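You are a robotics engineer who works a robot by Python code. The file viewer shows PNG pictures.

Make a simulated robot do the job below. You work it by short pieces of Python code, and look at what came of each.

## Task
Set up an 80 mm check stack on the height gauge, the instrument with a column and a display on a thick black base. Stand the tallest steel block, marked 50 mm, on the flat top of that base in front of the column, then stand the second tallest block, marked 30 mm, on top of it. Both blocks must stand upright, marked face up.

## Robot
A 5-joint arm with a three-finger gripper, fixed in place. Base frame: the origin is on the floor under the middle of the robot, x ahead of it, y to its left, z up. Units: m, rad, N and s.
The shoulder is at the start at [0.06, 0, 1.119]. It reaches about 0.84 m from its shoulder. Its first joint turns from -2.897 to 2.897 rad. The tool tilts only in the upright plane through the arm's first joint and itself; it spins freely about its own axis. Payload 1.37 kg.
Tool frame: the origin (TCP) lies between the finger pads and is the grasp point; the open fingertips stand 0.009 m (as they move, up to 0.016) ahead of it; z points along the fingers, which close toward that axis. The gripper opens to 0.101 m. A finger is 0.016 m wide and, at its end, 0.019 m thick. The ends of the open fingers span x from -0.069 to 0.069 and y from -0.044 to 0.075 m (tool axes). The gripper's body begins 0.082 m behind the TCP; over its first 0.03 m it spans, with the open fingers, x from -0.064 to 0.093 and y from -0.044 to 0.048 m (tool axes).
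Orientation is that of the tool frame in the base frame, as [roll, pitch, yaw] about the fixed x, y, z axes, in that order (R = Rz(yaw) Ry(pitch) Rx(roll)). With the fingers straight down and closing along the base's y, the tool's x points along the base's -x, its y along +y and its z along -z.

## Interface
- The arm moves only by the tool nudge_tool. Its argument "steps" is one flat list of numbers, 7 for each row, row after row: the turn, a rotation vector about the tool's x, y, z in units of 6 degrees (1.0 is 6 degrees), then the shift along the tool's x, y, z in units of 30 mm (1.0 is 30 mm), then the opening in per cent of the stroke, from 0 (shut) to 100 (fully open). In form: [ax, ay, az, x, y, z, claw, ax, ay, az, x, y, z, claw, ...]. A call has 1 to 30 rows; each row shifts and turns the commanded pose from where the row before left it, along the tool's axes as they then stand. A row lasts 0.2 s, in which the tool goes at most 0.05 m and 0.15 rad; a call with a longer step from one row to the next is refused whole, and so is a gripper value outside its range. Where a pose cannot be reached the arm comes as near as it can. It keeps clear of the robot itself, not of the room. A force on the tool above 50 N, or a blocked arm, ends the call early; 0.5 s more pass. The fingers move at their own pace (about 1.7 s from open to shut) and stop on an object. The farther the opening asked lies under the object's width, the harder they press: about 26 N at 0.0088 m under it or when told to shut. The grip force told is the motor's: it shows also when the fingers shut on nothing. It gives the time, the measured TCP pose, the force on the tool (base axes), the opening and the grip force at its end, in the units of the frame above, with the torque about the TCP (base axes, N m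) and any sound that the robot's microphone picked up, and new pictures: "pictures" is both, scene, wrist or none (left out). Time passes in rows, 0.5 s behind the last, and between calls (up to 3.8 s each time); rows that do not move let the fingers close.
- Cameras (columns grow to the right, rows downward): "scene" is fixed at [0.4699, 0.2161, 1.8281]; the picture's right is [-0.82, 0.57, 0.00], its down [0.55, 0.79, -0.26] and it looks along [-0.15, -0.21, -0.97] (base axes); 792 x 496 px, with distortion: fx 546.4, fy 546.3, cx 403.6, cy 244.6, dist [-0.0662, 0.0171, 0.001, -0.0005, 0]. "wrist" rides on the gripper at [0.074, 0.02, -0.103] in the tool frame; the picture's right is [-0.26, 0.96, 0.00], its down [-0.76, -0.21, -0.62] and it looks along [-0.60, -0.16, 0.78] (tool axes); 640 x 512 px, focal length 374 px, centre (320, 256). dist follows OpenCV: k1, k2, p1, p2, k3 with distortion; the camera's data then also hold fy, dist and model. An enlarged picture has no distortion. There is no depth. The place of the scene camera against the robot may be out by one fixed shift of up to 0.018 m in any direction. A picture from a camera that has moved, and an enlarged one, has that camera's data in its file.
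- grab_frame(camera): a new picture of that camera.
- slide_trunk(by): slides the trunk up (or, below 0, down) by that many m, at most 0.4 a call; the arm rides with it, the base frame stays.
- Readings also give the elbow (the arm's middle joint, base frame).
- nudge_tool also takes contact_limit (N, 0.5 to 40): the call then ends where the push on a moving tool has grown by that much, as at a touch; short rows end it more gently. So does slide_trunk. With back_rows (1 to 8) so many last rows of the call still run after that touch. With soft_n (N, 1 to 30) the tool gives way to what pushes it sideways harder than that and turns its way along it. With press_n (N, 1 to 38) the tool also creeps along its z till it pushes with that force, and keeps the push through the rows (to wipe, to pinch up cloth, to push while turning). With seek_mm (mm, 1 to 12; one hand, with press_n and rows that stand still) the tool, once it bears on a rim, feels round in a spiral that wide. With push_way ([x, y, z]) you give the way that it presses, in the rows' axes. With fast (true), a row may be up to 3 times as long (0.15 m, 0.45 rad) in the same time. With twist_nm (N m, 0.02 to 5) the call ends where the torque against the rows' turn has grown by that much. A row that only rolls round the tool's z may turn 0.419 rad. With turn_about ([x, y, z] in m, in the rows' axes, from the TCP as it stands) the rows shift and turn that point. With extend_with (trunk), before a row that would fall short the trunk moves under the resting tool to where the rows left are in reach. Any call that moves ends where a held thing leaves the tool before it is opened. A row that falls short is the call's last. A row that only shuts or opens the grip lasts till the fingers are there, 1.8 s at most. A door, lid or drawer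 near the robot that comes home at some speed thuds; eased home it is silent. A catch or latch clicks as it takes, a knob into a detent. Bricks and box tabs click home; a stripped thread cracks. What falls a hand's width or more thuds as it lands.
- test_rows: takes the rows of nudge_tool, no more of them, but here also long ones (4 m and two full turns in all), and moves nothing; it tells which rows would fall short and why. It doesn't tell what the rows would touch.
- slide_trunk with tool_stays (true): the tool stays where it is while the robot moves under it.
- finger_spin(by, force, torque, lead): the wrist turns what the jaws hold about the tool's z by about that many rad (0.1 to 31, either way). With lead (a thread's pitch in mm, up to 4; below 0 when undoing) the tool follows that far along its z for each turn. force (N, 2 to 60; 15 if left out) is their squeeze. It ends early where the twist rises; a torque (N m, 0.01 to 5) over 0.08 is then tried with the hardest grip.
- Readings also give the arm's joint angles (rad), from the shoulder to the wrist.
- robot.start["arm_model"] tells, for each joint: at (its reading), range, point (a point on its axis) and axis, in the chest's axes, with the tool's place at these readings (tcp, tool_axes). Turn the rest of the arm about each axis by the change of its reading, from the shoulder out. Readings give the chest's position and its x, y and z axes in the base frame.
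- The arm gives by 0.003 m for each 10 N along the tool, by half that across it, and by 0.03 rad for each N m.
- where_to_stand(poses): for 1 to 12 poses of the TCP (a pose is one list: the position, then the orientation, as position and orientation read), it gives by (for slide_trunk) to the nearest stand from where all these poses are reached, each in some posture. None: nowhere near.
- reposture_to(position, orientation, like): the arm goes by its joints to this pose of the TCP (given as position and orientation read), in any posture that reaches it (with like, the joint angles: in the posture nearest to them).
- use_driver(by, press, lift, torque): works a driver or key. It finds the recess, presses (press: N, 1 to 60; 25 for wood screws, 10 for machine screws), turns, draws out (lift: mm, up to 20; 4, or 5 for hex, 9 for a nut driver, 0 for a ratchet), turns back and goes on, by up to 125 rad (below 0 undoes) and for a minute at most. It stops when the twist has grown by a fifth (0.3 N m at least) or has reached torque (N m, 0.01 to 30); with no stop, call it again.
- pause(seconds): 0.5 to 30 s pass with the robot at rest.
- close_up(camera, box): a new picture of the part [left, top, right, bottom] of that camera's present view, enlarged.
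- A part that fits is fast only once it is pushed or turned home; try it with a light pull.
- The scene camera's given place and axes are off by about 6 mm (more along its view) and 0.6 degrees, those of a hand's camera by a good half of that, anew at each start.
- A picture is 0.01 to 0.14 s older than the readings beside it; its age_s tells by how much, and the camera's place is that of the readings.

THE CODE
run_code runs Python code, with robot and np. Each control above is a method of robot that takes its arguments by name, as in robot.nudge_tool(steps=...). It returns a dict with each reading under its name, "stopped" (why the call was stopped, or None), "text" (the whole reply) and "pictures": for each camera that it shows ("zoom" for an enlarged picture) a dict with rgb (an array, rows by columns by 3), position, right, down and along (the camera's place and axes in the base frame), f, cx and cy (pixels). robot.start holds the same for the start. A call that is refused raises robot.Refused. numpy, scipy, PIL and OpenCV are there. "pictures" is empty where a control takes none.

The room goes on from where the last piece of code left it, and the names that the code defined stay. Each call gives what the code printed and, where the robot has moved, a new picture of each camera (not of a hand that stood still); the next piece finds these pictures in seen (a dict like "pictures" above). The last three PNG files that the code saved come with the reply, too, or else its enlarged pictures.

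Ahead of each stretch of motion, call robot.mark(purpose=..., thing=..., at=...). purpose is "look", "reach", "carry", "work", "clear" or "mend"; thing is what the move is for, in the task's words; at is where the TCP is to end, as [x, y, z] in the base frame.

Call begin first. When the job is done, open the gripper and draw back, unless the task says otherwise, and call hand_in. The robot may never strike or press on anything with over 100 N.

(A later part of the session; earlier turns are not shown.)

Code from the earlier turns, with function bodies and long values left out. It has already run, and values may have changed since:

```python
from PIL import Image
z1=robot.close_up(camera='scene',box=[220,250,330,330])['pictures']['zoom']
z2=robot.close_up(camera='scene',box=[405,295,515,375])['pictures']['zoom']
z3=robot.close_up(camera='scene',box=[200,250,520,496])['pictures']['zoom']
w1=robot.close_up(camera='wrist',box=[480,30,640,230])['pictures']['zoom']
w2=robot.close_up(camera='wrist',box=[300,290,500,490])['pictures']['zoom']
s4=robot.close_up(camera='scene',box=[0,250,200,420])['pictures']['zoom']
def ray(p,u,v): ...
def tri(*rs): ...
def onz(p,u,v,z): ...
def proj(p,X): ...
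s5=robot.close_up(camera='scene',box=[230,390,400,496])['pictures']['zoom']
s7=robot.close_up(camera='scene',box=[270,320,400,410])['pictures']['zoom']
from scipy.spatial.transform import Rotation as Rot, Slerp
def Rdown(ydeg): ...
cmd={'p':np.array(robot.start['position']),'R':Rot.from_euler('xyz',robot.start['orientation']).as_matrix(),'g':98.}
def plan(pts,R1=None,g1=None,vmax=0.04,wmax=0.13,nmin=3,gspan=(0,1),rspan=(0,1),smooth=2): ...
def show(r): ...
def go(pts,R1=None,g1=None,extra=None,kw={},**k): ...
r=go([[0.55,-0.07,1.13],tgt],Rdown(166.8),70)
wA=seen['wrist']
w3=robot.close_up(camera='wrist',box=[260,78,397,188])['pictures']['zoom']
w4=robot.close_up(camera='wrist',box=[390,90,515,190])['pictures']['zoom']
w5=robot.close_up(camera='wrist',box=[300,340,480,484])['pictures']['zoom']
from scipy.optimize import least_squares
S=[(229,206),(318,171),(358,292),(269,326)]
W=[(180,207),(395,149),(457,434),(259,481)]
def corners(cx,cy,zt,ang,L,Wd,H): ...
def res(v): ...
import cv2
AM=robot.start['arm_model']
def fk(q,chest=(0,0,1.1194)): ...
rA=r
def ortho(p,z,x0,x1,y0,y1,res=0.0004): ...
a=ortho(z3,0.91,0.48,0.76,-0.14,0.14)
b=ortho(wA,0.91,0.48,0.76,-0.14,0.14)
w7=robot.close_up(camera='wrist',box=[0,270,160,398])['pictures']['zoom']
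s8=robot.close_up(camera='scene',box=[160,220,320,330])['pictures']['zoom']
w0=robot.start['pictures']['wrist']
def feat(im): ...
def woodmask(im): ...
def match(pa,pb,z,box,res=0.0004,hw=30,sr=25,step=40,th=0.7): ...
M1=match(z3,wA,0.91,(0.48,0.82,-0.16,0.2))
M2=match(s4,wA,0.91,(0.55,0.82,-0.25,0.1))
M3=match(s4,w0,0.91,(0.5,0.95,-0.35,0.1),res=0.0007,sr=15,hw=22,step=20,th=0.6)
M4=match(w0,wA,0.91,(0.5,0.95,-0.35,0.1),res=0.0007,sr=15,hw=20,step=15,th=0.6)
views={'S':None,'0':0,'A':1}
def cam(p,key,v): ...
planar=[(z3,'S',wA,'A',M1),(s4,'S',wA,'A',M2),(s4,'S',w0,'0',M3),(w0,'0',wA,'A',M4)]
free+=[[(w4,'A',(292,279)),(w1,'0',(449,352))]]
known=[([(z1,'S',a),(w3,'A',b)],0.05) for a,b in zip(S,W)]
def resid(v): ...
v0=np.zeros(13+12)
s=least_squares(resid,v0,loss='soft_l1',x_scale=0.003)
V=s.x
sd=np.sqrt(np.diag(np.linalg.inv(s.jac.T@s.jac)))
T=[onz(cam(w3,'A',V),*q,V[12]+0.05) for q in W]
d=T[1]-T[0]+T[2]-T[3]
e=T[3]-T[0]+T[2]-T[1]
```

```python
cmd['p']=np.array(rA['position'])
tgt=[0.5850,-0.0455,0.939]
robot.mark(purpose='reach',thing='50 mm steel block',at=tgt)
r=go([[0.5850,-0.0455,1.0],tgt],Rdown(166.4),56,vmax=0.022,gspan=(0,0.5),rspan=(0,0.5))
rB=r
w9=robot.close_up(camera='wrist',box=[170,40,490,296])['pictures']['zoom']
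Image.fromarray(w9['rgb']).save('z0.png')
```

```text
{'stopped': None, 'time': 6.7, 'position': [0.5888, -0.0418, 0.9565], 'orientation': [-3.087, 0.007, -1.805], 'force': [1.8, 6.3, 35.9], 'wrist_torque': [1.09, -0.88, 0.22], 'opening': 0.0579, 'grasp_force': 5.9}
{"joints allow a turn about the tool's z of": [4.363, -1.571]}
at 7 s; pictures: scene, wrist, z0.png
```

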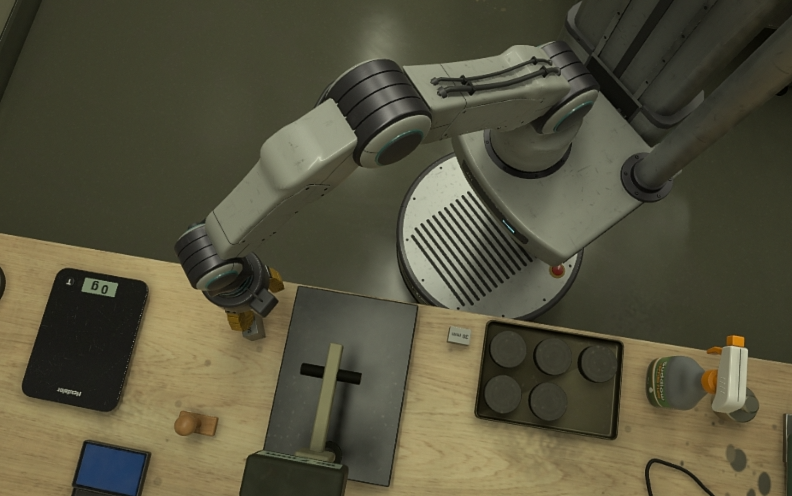

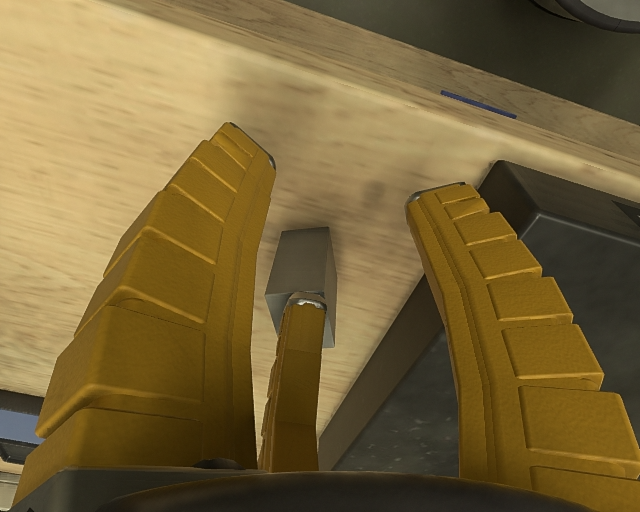

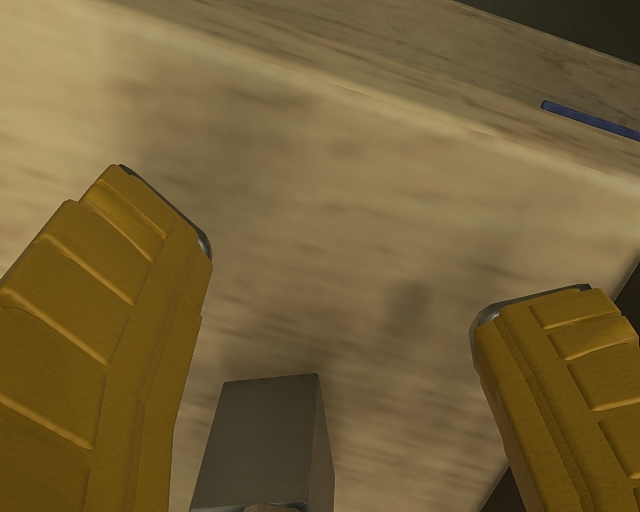

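```python
print(rB['text'])
wB=seen['wrist'];sB=seen['scene']
w10=robot.close_up(camera='wrist',box=[210,210,400,362])['pictures']['zoom']
s10=robot.close_up(camera='scene',box=[190,262,322,345])['pictures']['zoom']
Image.fromarray(w10['rgb']).resize((1280,1024),Image.LANCZOS).save('z0.png');Image.fromarray(s10['rgb']).resize((1584,996),Image.LANCZOS).save('z1.png')
print({k:v for k,v in w10.items() if k!='rgb'})
```

```text
time: 6.7
position: [0.5888, -0.0418, 0.9565]
orientation: [-3.087, 0.007, -1.805]
force: [1.8, 6.3, 35.9]
wrist_torque: [1.09, -0.88, 0.22]
opening: 0.0579
grasp_force: 5.9
joint angles: [0.08, 0.874, 0.0, 1.29, 0.0, 0.925, -1.417]
elbow: [0.341, -0.0233, 1.3077]
joints allow a turn about the tool's z of: [4.363, -1.571]
trunk travel left (down, up): [-0.518, 0.072]
chest position: [-0.002, 0.0006, 1.1192]
chest axes: [[1.0, 0.0001, 0.0022], [-0.0001, 1.0, -0.0013], [-0.0022, 0.0013, 1.0]]
{'position': array([ 0.5466, -0.1081,  1.061 ]), 'right': array([-0.8748,  0.482 , -0.0494]), 'down': array([0.3443, 0.6901, 0.6366]), 'along': array([ 0.341 ,  0.5399, -0.7696]), 'f': 1259.2, 'cx': 370.5, 'cy': 154.9, 'age_s': 0.04}
at 7 s; pictures: z0.png, z1.png
```

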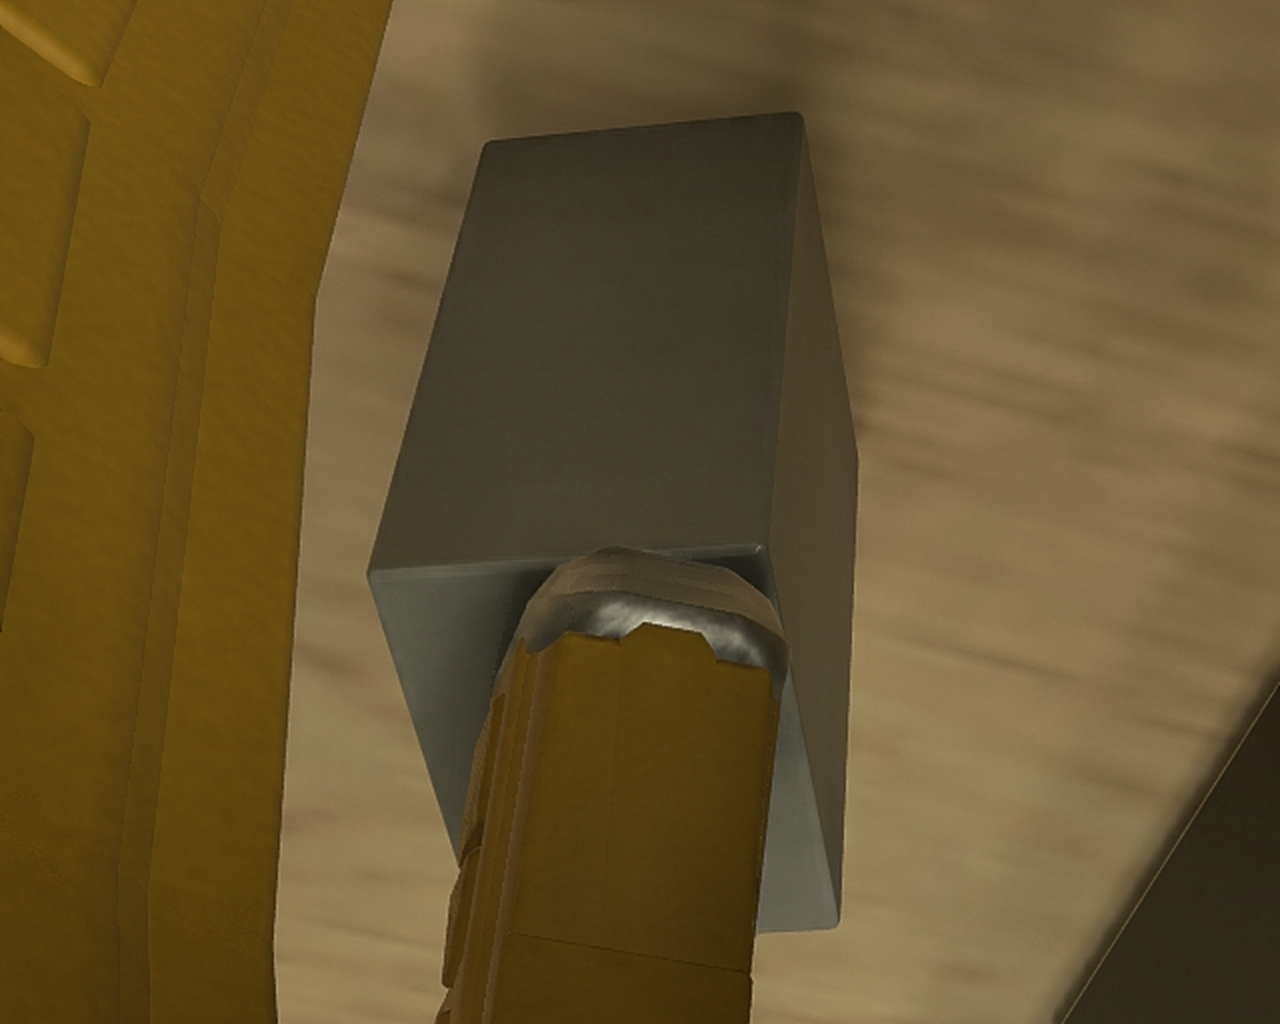

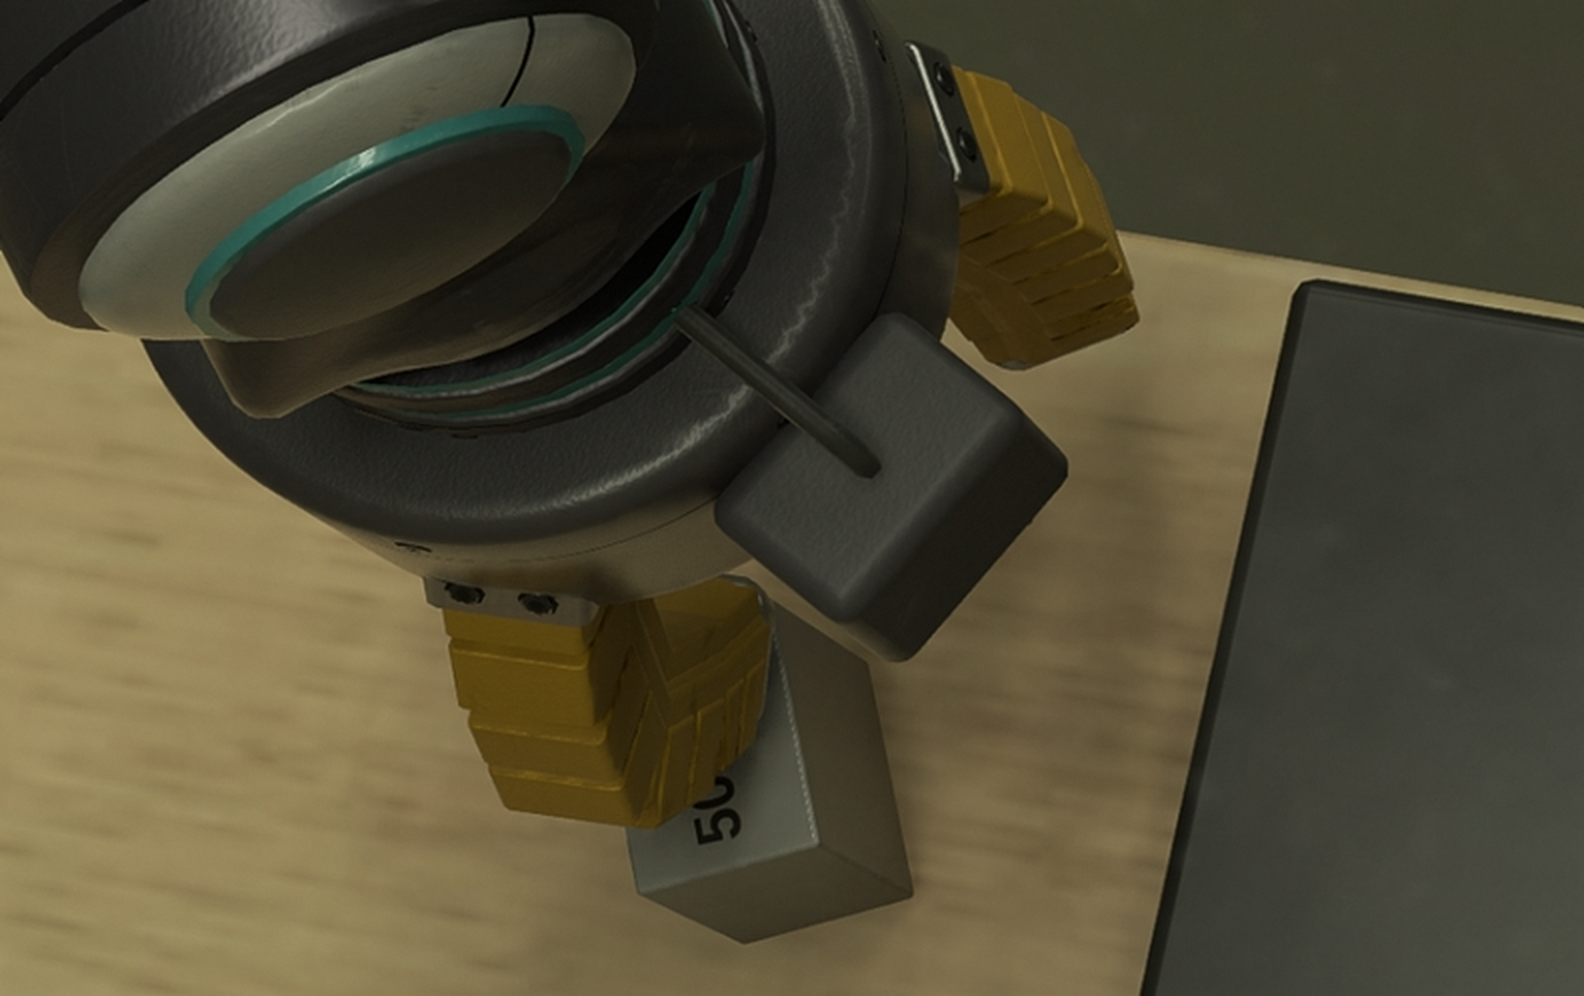

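```python
views['B']=2
M5=match(z3,wB,0.90,(0.48,0.82,-0.16,0.2),th=0.8);M6=match(wA,wB,0.90,(0.48,0.82,-0.16,0.2),th=0.8);M7=match(s4,wB,0.90,(0.55,0.82,-0.25,0.1),th=0.8)
print(len(M5),len(M6),len(M7))
planar+=[(z3,'S',wB,'B',M5),(wA,'A',wB,'B',M6),(s4,'S',wB,'B',M7)]
known+=[([(s10,'S',(820/2,846/2)),(w10,'B',(840/2,927/2))],0.05),([(s10,'S',(868/2,660/2)),(w10,'B',(803/2,110/2))],0.0),([(s10,'S',(914/2,895/2)),(w10,'B',(859/2,455/2))],0.0)]
s=least_squares(resid,np.r_[V,np.zeros(6)],loss='soft_l1',x_scale=0.003);V=s.x
sd=np.sqrt(np.diag(np.linalg.inv(s.jac.T@s.jac)))
print(V,sd[12],np.sqrt(np.mean(s.fun**2)),sep='\n')
cB=cam(w10,'B',V);cS=cam(s10,'S',V)
obsB={0:(367,573),1:(767,543),2:(840,927),4:(483,142),5:(803,110),6:(859,455)}
def res(v):
    C=corners(*v,0.0348,0.0248,0.0498)
    return np.concatenate([proj(cB,C[i])-np.array(q)/2 for i,q in obsB.items()])
s=least_squares(res,[0.6,-0.0,0.95,2.8]);print(s.x,np.degrees(s.x[3]),s.fun);blk=s.x
print([onz(cS,q[0]/2,q[1]/2,V[12]) for q in [(868,660),(914,895),(744,945)]]);print(np.array(corners(*blk,.035,.025,.05)))
```

```text
15 12 17
[ 0.002  -0.0021 -0.0045  0.0083 -0.0055 -0.0069 -0.0006  0.0006  0.0002
  0.0051 -0.0022 -0.0088  0.9047 -0.0001 -0.0001 -0.0006 -0.      0.0002
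 -0.0004 -0.0001  0.0004  0.002   0.0003 -0.     -0.0002  0.0001 -0.0003
 -0.0002 -0.0004 -0.0001  0.0008]
0.0026010132498810352
0.5889184899445705
[ 0.6217 -0.0015  0.9511  2.7936] 160.0613205635668 [ 4.7483  8.1209 -0.1332 10.1631 -1.3057 -5.7913  0.5607 -5.1548 -2.2197
 -3.5778 -2.8171 -8.4699]
[array([ 0.6027, -0.0148,  0.9047]), array([0.6148, 0.0172, 0.9047]), array([0.6379, 0.0094, 0.9047])]
[[ 0.6275 -0.0222  0.9511]
 [ 0.604  -0.0137  0.9511]
 [ 0.6159  0.0192  0.9511]
 [ 0.6394  0.0107  0.9511]
 [ 0.6275 -0.0222  0.9011]
 [ 0.604  -0.0137  0.9011]
 [ 0.6159  0.0192  0.9011]
 [ 0.6394  0.0107  0.9011]]
at 7 s; pictures: none, as the robot has not moved
```

```python
tgt=[0.6265,-0.0045,0.992]
robot.mark(purpose='mend',thing='50 mm steel block',at=tgt)
r=go([[0.5850,-0.0455,0.975],[0.5850,-0.0455,0.995],tgt],Rdown(160),60,vmax=0.016,gspan=(0.4,1),rspan=(0.45,1))
rC=r
wC=robot.grab_frame(camera='wrist')['pictures']['wrist']
w11=robot.close_up(camera='wrist',box=[240,100,415,240])['pictures']['zoom']
Image.fromarray(w11['rgb']).resize((1280,1024),Image.LANCZOS).save('z0.png')
```

```text
{'stopped': None, 'time': 9.2, 'position': [0.6249, -0.0017, 0.9919], 'orientation': [3.139, -0.002, -1.916], 'force': [-0.8, 0.1, -0.1], 'wrist_torque': [0.01, 0.02, -0.02], 'opening': 0.0586, 'grasp_force': 2.5}
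{"joints allow a turn about the tool's z of": [4.189, -1.745]}
at 9 s; pictures: scene, wrist, z0.png
```

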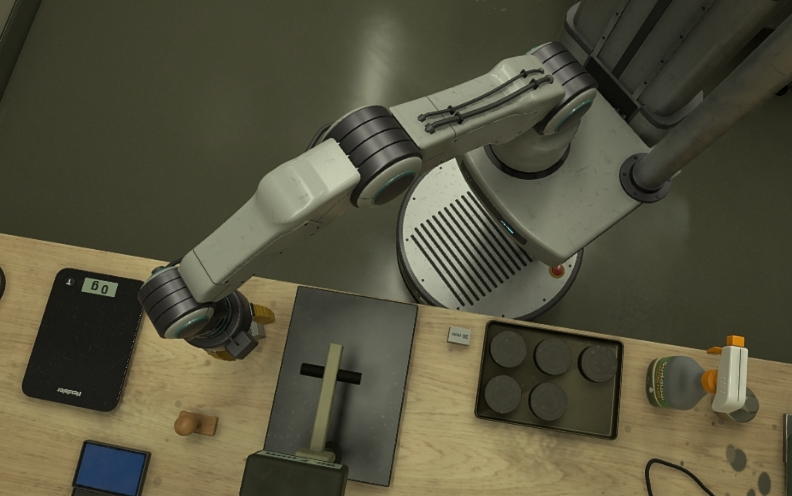

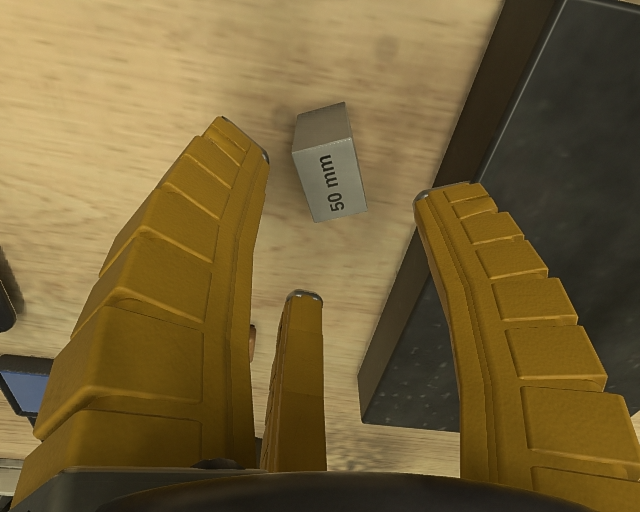

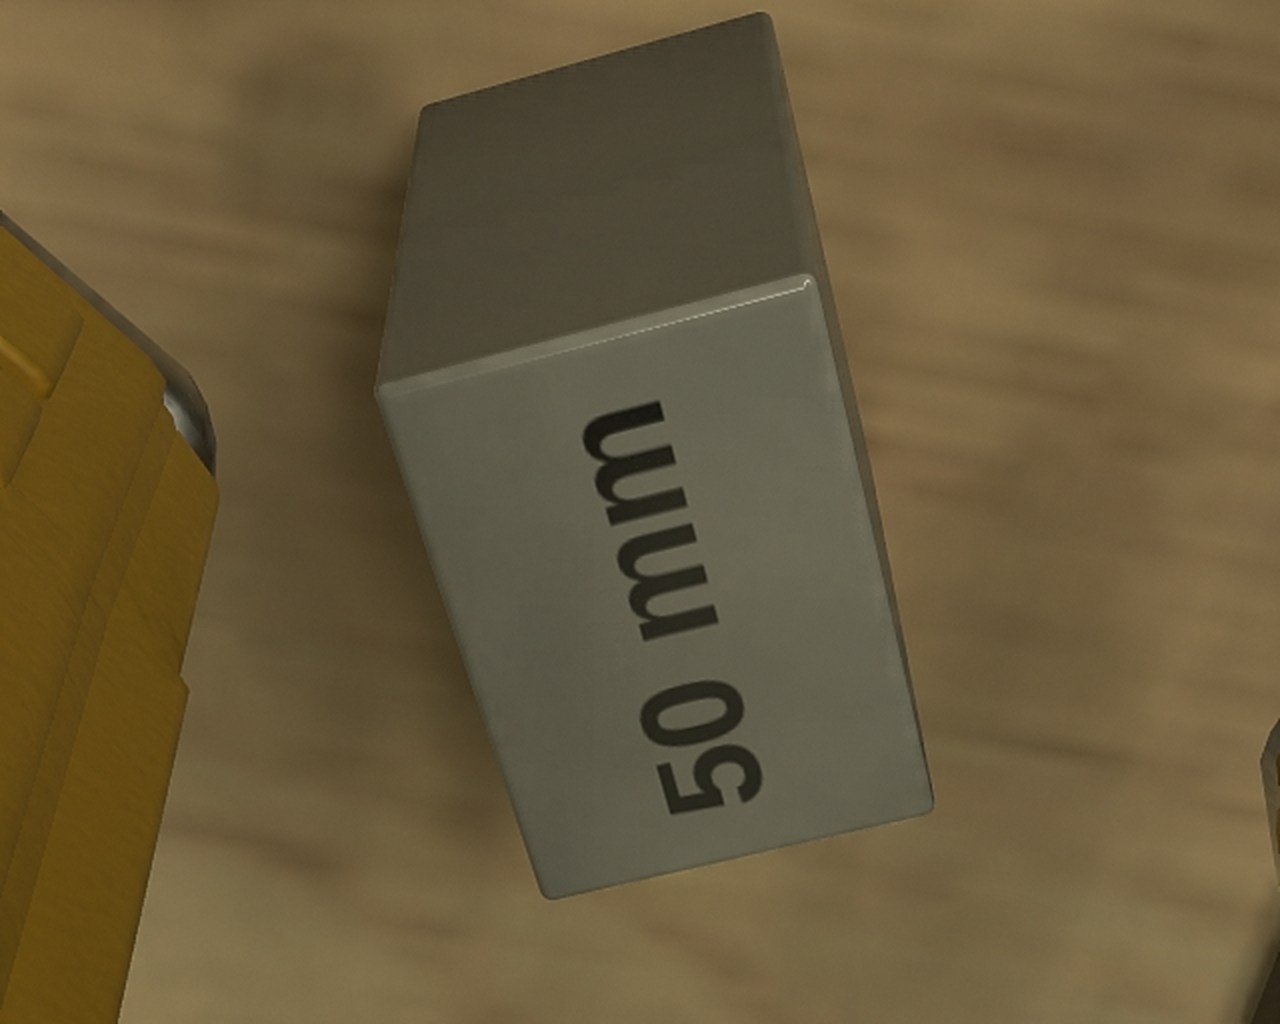

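```python
views['C']=3
M8=match(z3,wC,0.902,(0.48,0.82,-0.16,0.2),th=0.8);M9=match(wA,wC,0.902,(0.48,0.82,-0.16,0.2),th=0.8);M10=match(wB,wC,0.902,(0.55,0.82,-0.25,0.1),th=0.8)
planar+=[(z3,'S',wC,'C',M8),(wA,'A',wC,'C',M9),(wB,'B',wC,'C',M10)]
known=known[:4]
s=least_squares(resid,np.r_[V,np.zeros(6)],loss='soft_l1',x_scale=0.003);V=s.x
print(V[:13],V[-6:],np.sqrt(np.mean(s.fun**2)))
def fitblock(c,obs,H,x0,sc=2):
    def res(v):
        C=corners(*v,0.0348,0.0248,H-0.0002)
        return np.concatenate([proj(c,C[i])-np.array(q)/sc for i,q in obs.items()])
    s=least_squares(res,x0);print(s.x,np.degrees(s.x[3]),s.fun.round(1));return s.x
blk=fitblock(cam(w11,'C',V),{0:(373,387),1:(815,271),2:(935,810),3:(543,902),4:(421,106),5:(770,8)},0.05,[0.62,0,0.95,2.8])
print(fk(rC['joint angles'])[0],rC['position'],rC['chest position'])
```

```text
[ 0.0025 -0.0015 -0.0015  0.0091 -0.006  -0.008  -0.0018  0.0004  0.0003
  0.005  -0.0023 -0.0078  0.9021] [-0.      0.      0.0012 -0.0002  0.0001  0.0006] 0.5351519177717522
[ 0.6218 -0.003   0.9517  2.7983] 160.33266320366778 [ 0.8  0.9 -0.7  1.4 -0.4  1.   1.1 -0.9 -0.  -1.7 -0.7 -1.2]
[ 0.6246 -0.0029  0.9934] [0.6249, -0.0017, 0.9919] [-0.0008, 0.0011, 1.1184]
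at 9 s; pictures: none, as the robot has not moved
```

```python
cmd['p']=np.array([0.6249,-0.0020,0.9925])
tgt=[0.6271,-0.0049,0.939]
robot.mark(purpose='reach',thing='50 mm steel block',at=tgt)
r=go([[0.6271,-0.0049,0.975],tgt],Rdown(160.2),58,vmax=0.014,gspan=(0,0.4),kw=dict(contact_limit=5))
rD=r
```

```text
{'stopped': None, 'time': 11.8, 'position': [0.6271, -0.0057, 0.9377], 'orientation': [3.139, -0.002, -1.914], 'force': [-0.2, -0.3, 0.4], 'wrist_torque': [-0.05, 0.04, 0.02], 'opening': 0.0566, 'grasp_force': 2.6}
{"joints allow a turn about the tool's z of": [4.189, -1.745]}
at 12 s; pictures: scene, wrist
```

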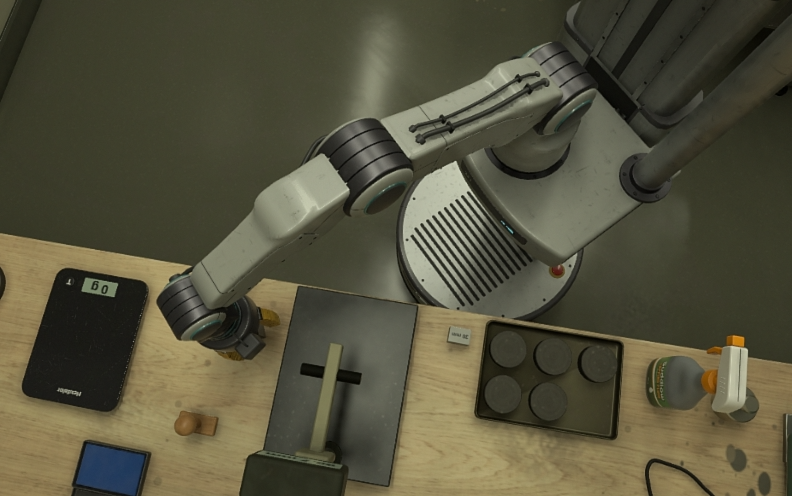

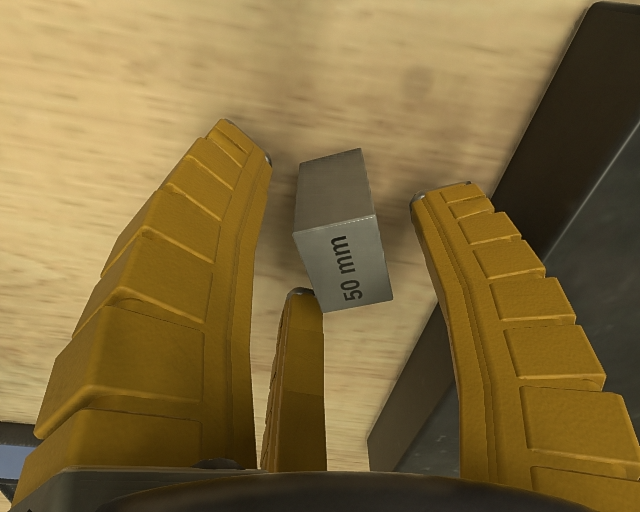

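```python
wD=seen['wrist']
robot.mark(purpose='reach',thing='50 mm steel block',at=tgt)
r=robot.nudge_tool(steps=[0,0,0,0,0,0,20]);cmd['g']=20;show(r);rE=r
w12=robot.close_up(camera='wrist',box=[220,130,470,330])['pictures']['zoom']
Image.fromarray(w12['rgb']).resize((1280,1024),Image.LANCZOS).save('z0.png')
```

```text
{'stopped': None, 'time': 12.8, 'position': [0.6263, -0.0062, 0.941], 'orientation': [3.137, -0.002, -1.914], 'force': [-1.1, 0.3, 2.7], 'wrist_torque': [0.06, 0.12, 0.06], 'opening': 0.0275, 'grasp_force': 26.8}
{'mean force': [-0.4, -0.31, 0.97], "joints allow a turn about the tool's z of": [4.189, -1.745]}
at 13 s; pictures: scene, wrist, z0.png
```

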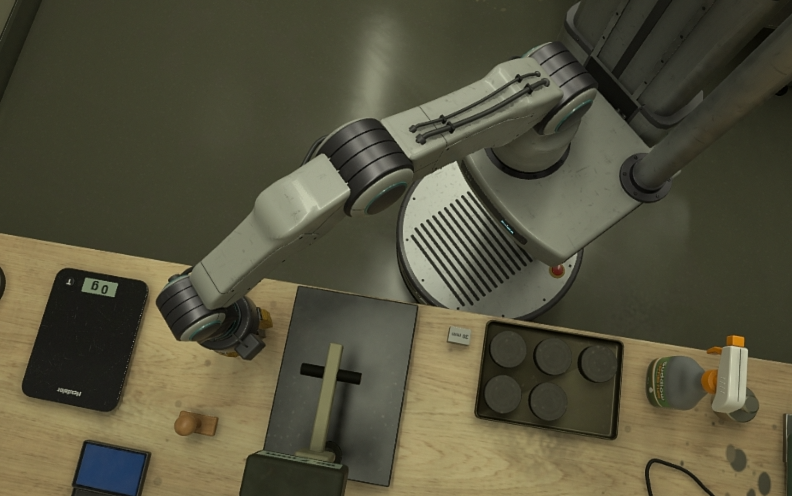

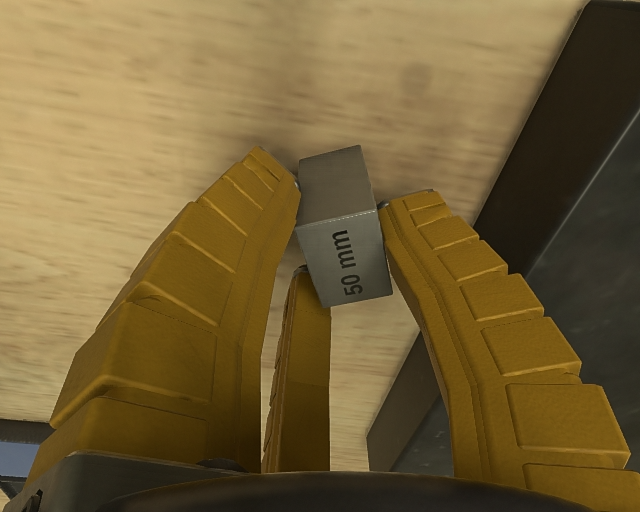

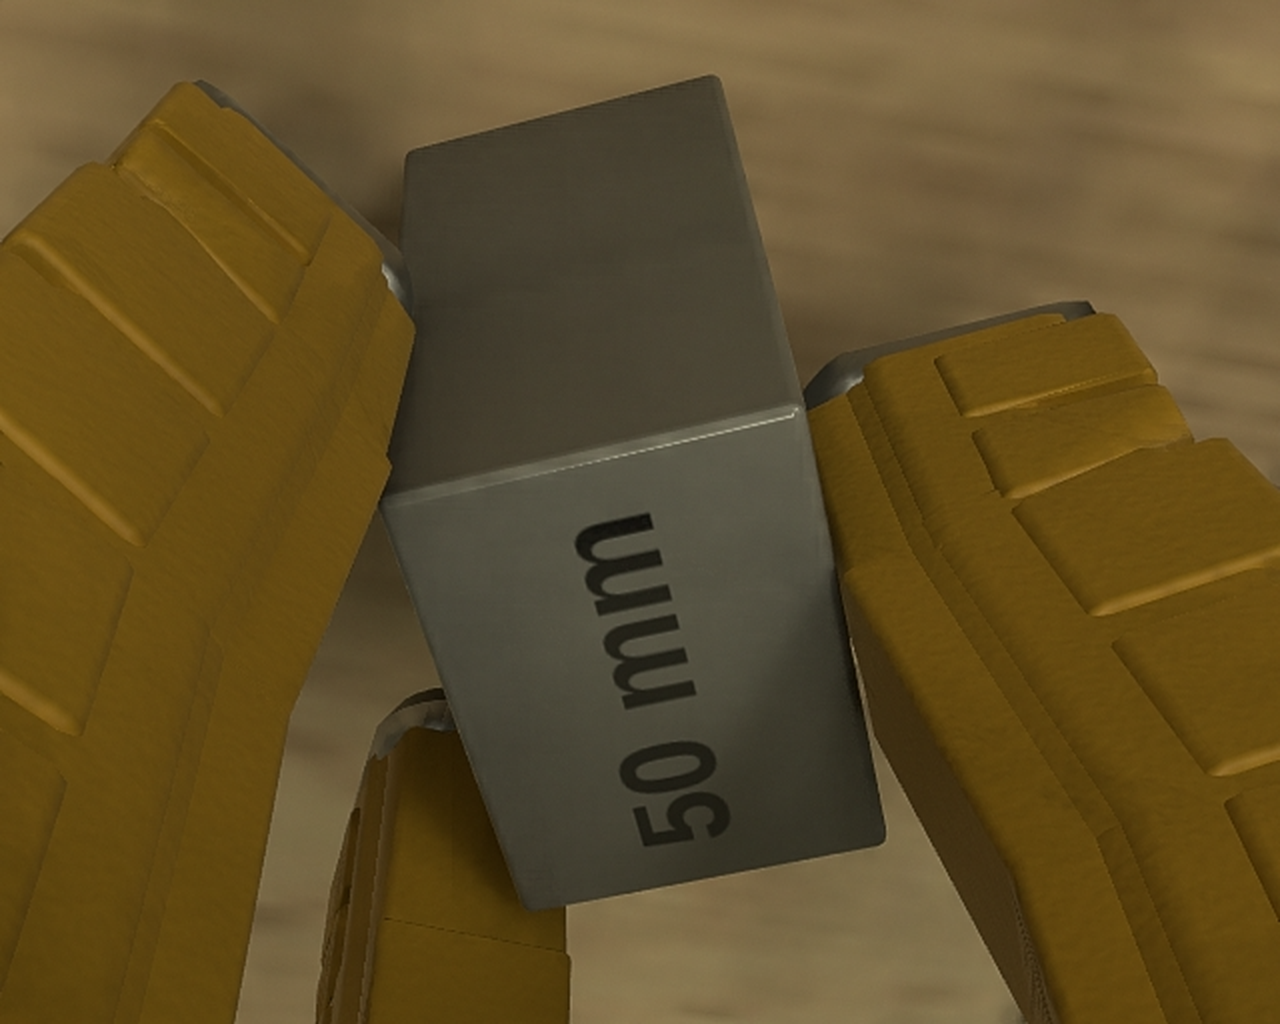

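```python
def wc(p):
    v=V.copy();v[13:19]=0;return cam(p,'0',v)
def inhand(p,r,obs,H,sc=2):
    c=wc(p);R=Rot.from_euler('xyz',r['orientation']).as_matrix();P=np.array(r['position'])
    L,Wd=0.0348,0.0248
    loc=np.array([[sx*L/2,sy*Wd/2,z] for z in (-(H-.0002),0) for sx,sy in [(1,-1),(1,1),(-1,1),(-1,-1)]])
    def res(v):
        X=P+(Rot.from_rotvec(v[3:]).apply(loc)+v[:3])@R.T
        return np.concatenate([proj(c,X[i])-np.array(q)/sc for i,q in obs.items()])
    s=least_squares(res,[0,0.006,0.03,0,0,0]);print('bottom centre in tool',s.x[:3],'rot deg',np.degrees(s.x[3:]),s.fun.round(1));return s.x
h50=inhand(w12,rE,{0:(378,500),1:(803,400),2:(888,842),3:(524,914),4:(407,152),5:(719,70)},0.05)
c3=cam(z3,'S',V);c1=cam(z1,'S',V);c2=cam(z2,'S',V)
print(tri(ray(cam(w4,'A',V),292,279),ray(cam(w1,'0',V),449,352)),tri(ray(cam(w4,'A',V),292,279),ray(c1,546,225)))
zb=0.947
Bc=[onz(c3,*q,zb) for q in [(274,70),(515,109),(456,475),(203,401)]];print(np.array(Bc))
F=(Bc[0]+Bc[1])/2;u=Bc[2]-Bc[1]+Bc[3]-Bc[0];u/=np.linalg.norm(u);w=np.array([-u[1],u[0],0]);print(F,u,np.degrees(np.arctan2(u[1],u[0])))
c7=cam(s7,'S',V)
for z in [1.05,1.07,1.09,1.11]:
    print(z,[(round((onz(c7,*q,z)-F)@u,4),round((onz(c7,*q,z)-F)@w,4)) for q in [(406,127),(208,268),(535,322)]])
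print('col',tri(ray(cam(w5,'A',V),415,250),ray(cam(s5,'S',V),440,310)))
T=[onz(c2,*q,0.9315) for q in [(336,192),(466,215),(451,310),(321,285)]];b30=np.mean(T,0);print(b30,(b30-F)@u,(b30-F)@w,[np.linalg.norm(T[i]-T[i-1]) for i in range(4)])
```

```text
bottom centre in tool [-0.0023  0.0046  0.0384] rot deg [ 1.0164 -0.4767  0.6406] [-0.7 -0.9  0.1  0.7  0.2  0.7  1.2 -0.7 -0.3 -0.7 -0.4  0.7]
(array([ 0.5213, -0.0137,  0.9486]), [np.float64(3.766081896709695e-05), np.float64(3.7660818967078766e-05)]) (array([ 0.5212, -0.0123,  0.9461]), [np.float64(0.00021557339066540678), np.float64(0.00021557339066540412)])
[[ 0.5219 -0.0147  0.947 ]
 [ 0.3789  0.126   0.947 ]
 [ 0.5762  0.3245  0.947 ]
 [ 0.7038  0.1701  0.947 ]]
[0.4504 0.0557 0.947 ] [0.7033 0.7108 0.    ] 45.303773740433996
1.05 [(np.float64(0.0871), np.float64(-0.0062)), (np.float64(0.1301), np.float64(-0.049)), (np.float64(0.1296), np.float64(0.0355))]
1.07 [(np.float64(0.0882), np.float64(-0.0035)), (np.float64(0.13), np.float64(-0.0452)), (np.float64(0.1296), np.float64(0.0371))]
1.09 [(np.float64(0.0892), np.float64(-0.0009)), (np.float64(0.13), np.float64(-0.0415)), (np.float64(0.1295), np.float64(0.0386))]
1.11 [(np.float64(0.0903), np.float64(0.0018)), (np.float64(0.1299), np.float64(-0.0378)), (np.float64(0.1295), np.float64(0.0402))]
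col (array([0.6292, 0.2324, 0.9528]), [np.float64(0.002980218303329504), np.float64(0.0029802183033294997)])
[0.3521 0.2034 0.9315] 0.03586606444298683 0.1738147482230009 [np.float64(0.024664864699492778), np.float64(0.034676367753419216), np.float64(0.025136444856371443), np.float64(0.03451841171421906)]
at 13 s; pictures: none, as the robot has not moved
```

```python
Rp=Rdown(225.3)
spot=F+0.031*u
pl=spot-Rp@np.array([-0.001,0.005,0.0384]);print(pl)
hov=[pl[0],pl[1],1.018]
robot.mark(purpose='carry',thing='50 mm steel block',at=[float(x) for x in pl])
r=go([[0.6271,-0.0049,0.995],[0.622,-0.005,1.035],[0.53,0.02,1.035],hov],Rp,None,vmax=0.028,rspan=(0.25,0.95))
rF=r;wF=robot.grab_frame(camera='wrist')['pictures']['wrist']
w13=robot.close_up(camera='wrist',box=[220,130,470,330])['pictures']['zoom']
Image.fromarray(w13['rgb']).resize((1280,1024),Image.LANCZOS).save('z0.png')
s11=robot.close_up(camera='scene',box=[250,250,490,400])['pictures']['zoom']
Image.fromarray(s11['rgb']).save('z1.png')
```

```text
[0.4764 0.0805 0.9854]
{'stopped': None, 'time': 16.9, 'position': [0.4755, 0.0805, 1.019], 'orientation': [3.141, -0.002, -0.78], 'force': [0.0, 0.1, -3.4], 'wrist_torque': [0.04, 0.02, -0.03], 'opening': 0.0269, 'grasp_force': 24.2}
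{"joints allow a turn about the tool's z of": [5.061, -0.698]}
at 17 s; pictures: scene, wrist, z0.png, z1.png
```

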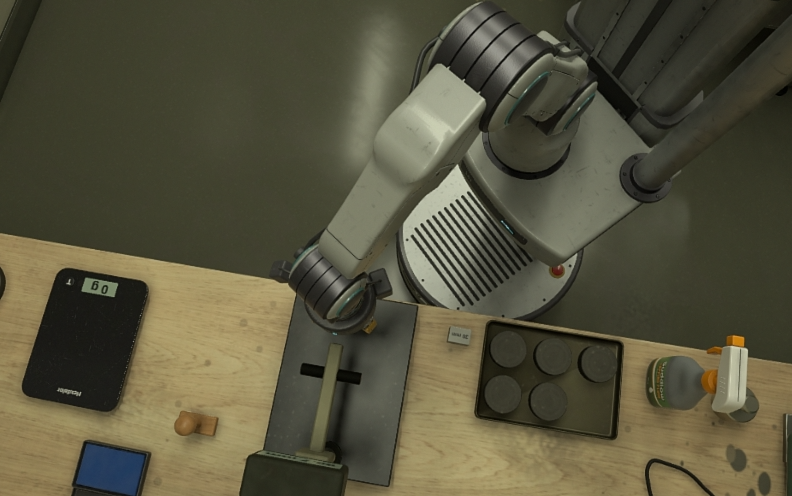

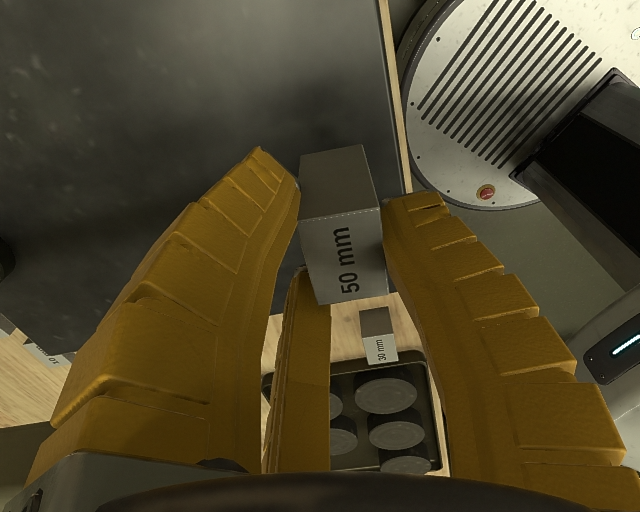

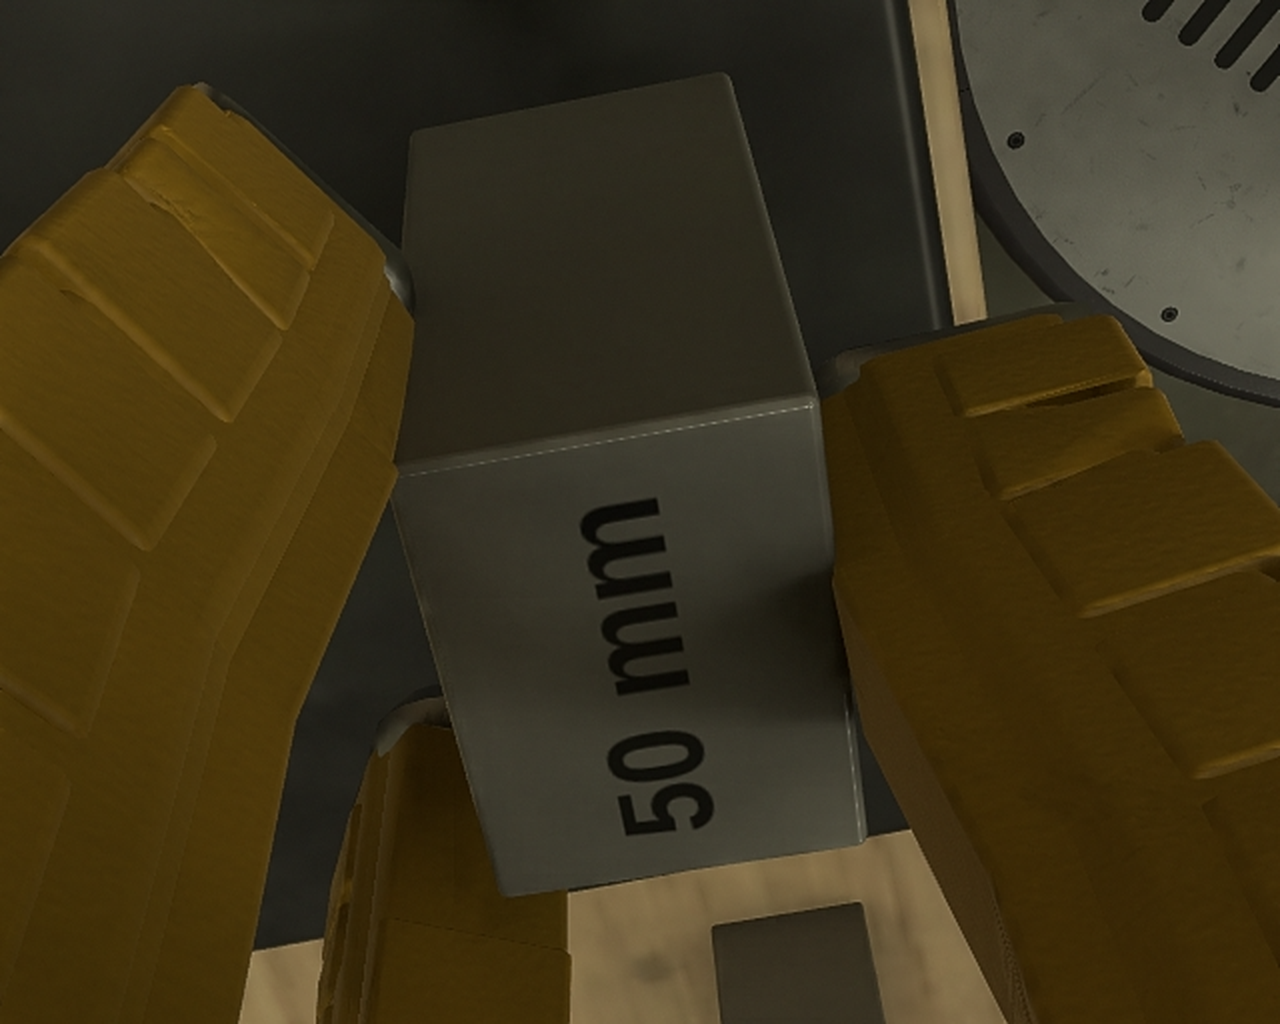

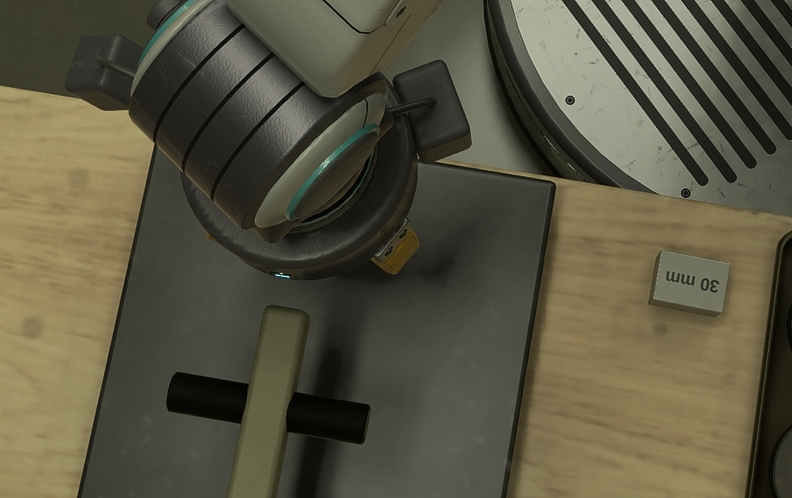

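```python
h50=inhand(w13,rF,{0:(384,469),1:(819,392),2:(868,843),3:(503,899),4:(410,131),5:(729,68)},0.05)
for q in [(908,0),(955,323)]:
    X=onz(wc(w13),q[0]/2,q[1]/2,0.946);print('front edge',(X-F)@u)
for q in [(255,949),(905,830)]:
    X=onz(wc(w13),q[0]/2,q[1]/2,0.946);print('side edge',(X-F)@w)
w14=robot.close_up(camera='wrist',box=[305,295,455,415])['pictures']['zoom']
Image.fromarray(w14['rgb']).resize((1280,1024),Image.LANCZOS).save('z0.png')
s12=robot.close_up(camera='scene',box=[420,300,552,383])['pictures']['zoom']
Image.fromarray(s12['rgb']).resize((1584,996),Image.LANCZOS).save('z1.png')
```

```text
bottom centre in tool [0.     0.005  0.0381] rot deg [ 1.3893 -0.8178  4.0611] [-0.  -0.3 -0.2  0.3  0.7  0.4 -0.1 -0.3  0.4 -0.5 -0.7  0.4]
front edge -0.000715807004034176
front edge -0.0007754555221562493
side edge 0.09983616632249595
side edge 0.09996687725044688
at 17 s; pictures: z0.png, z1.png
```

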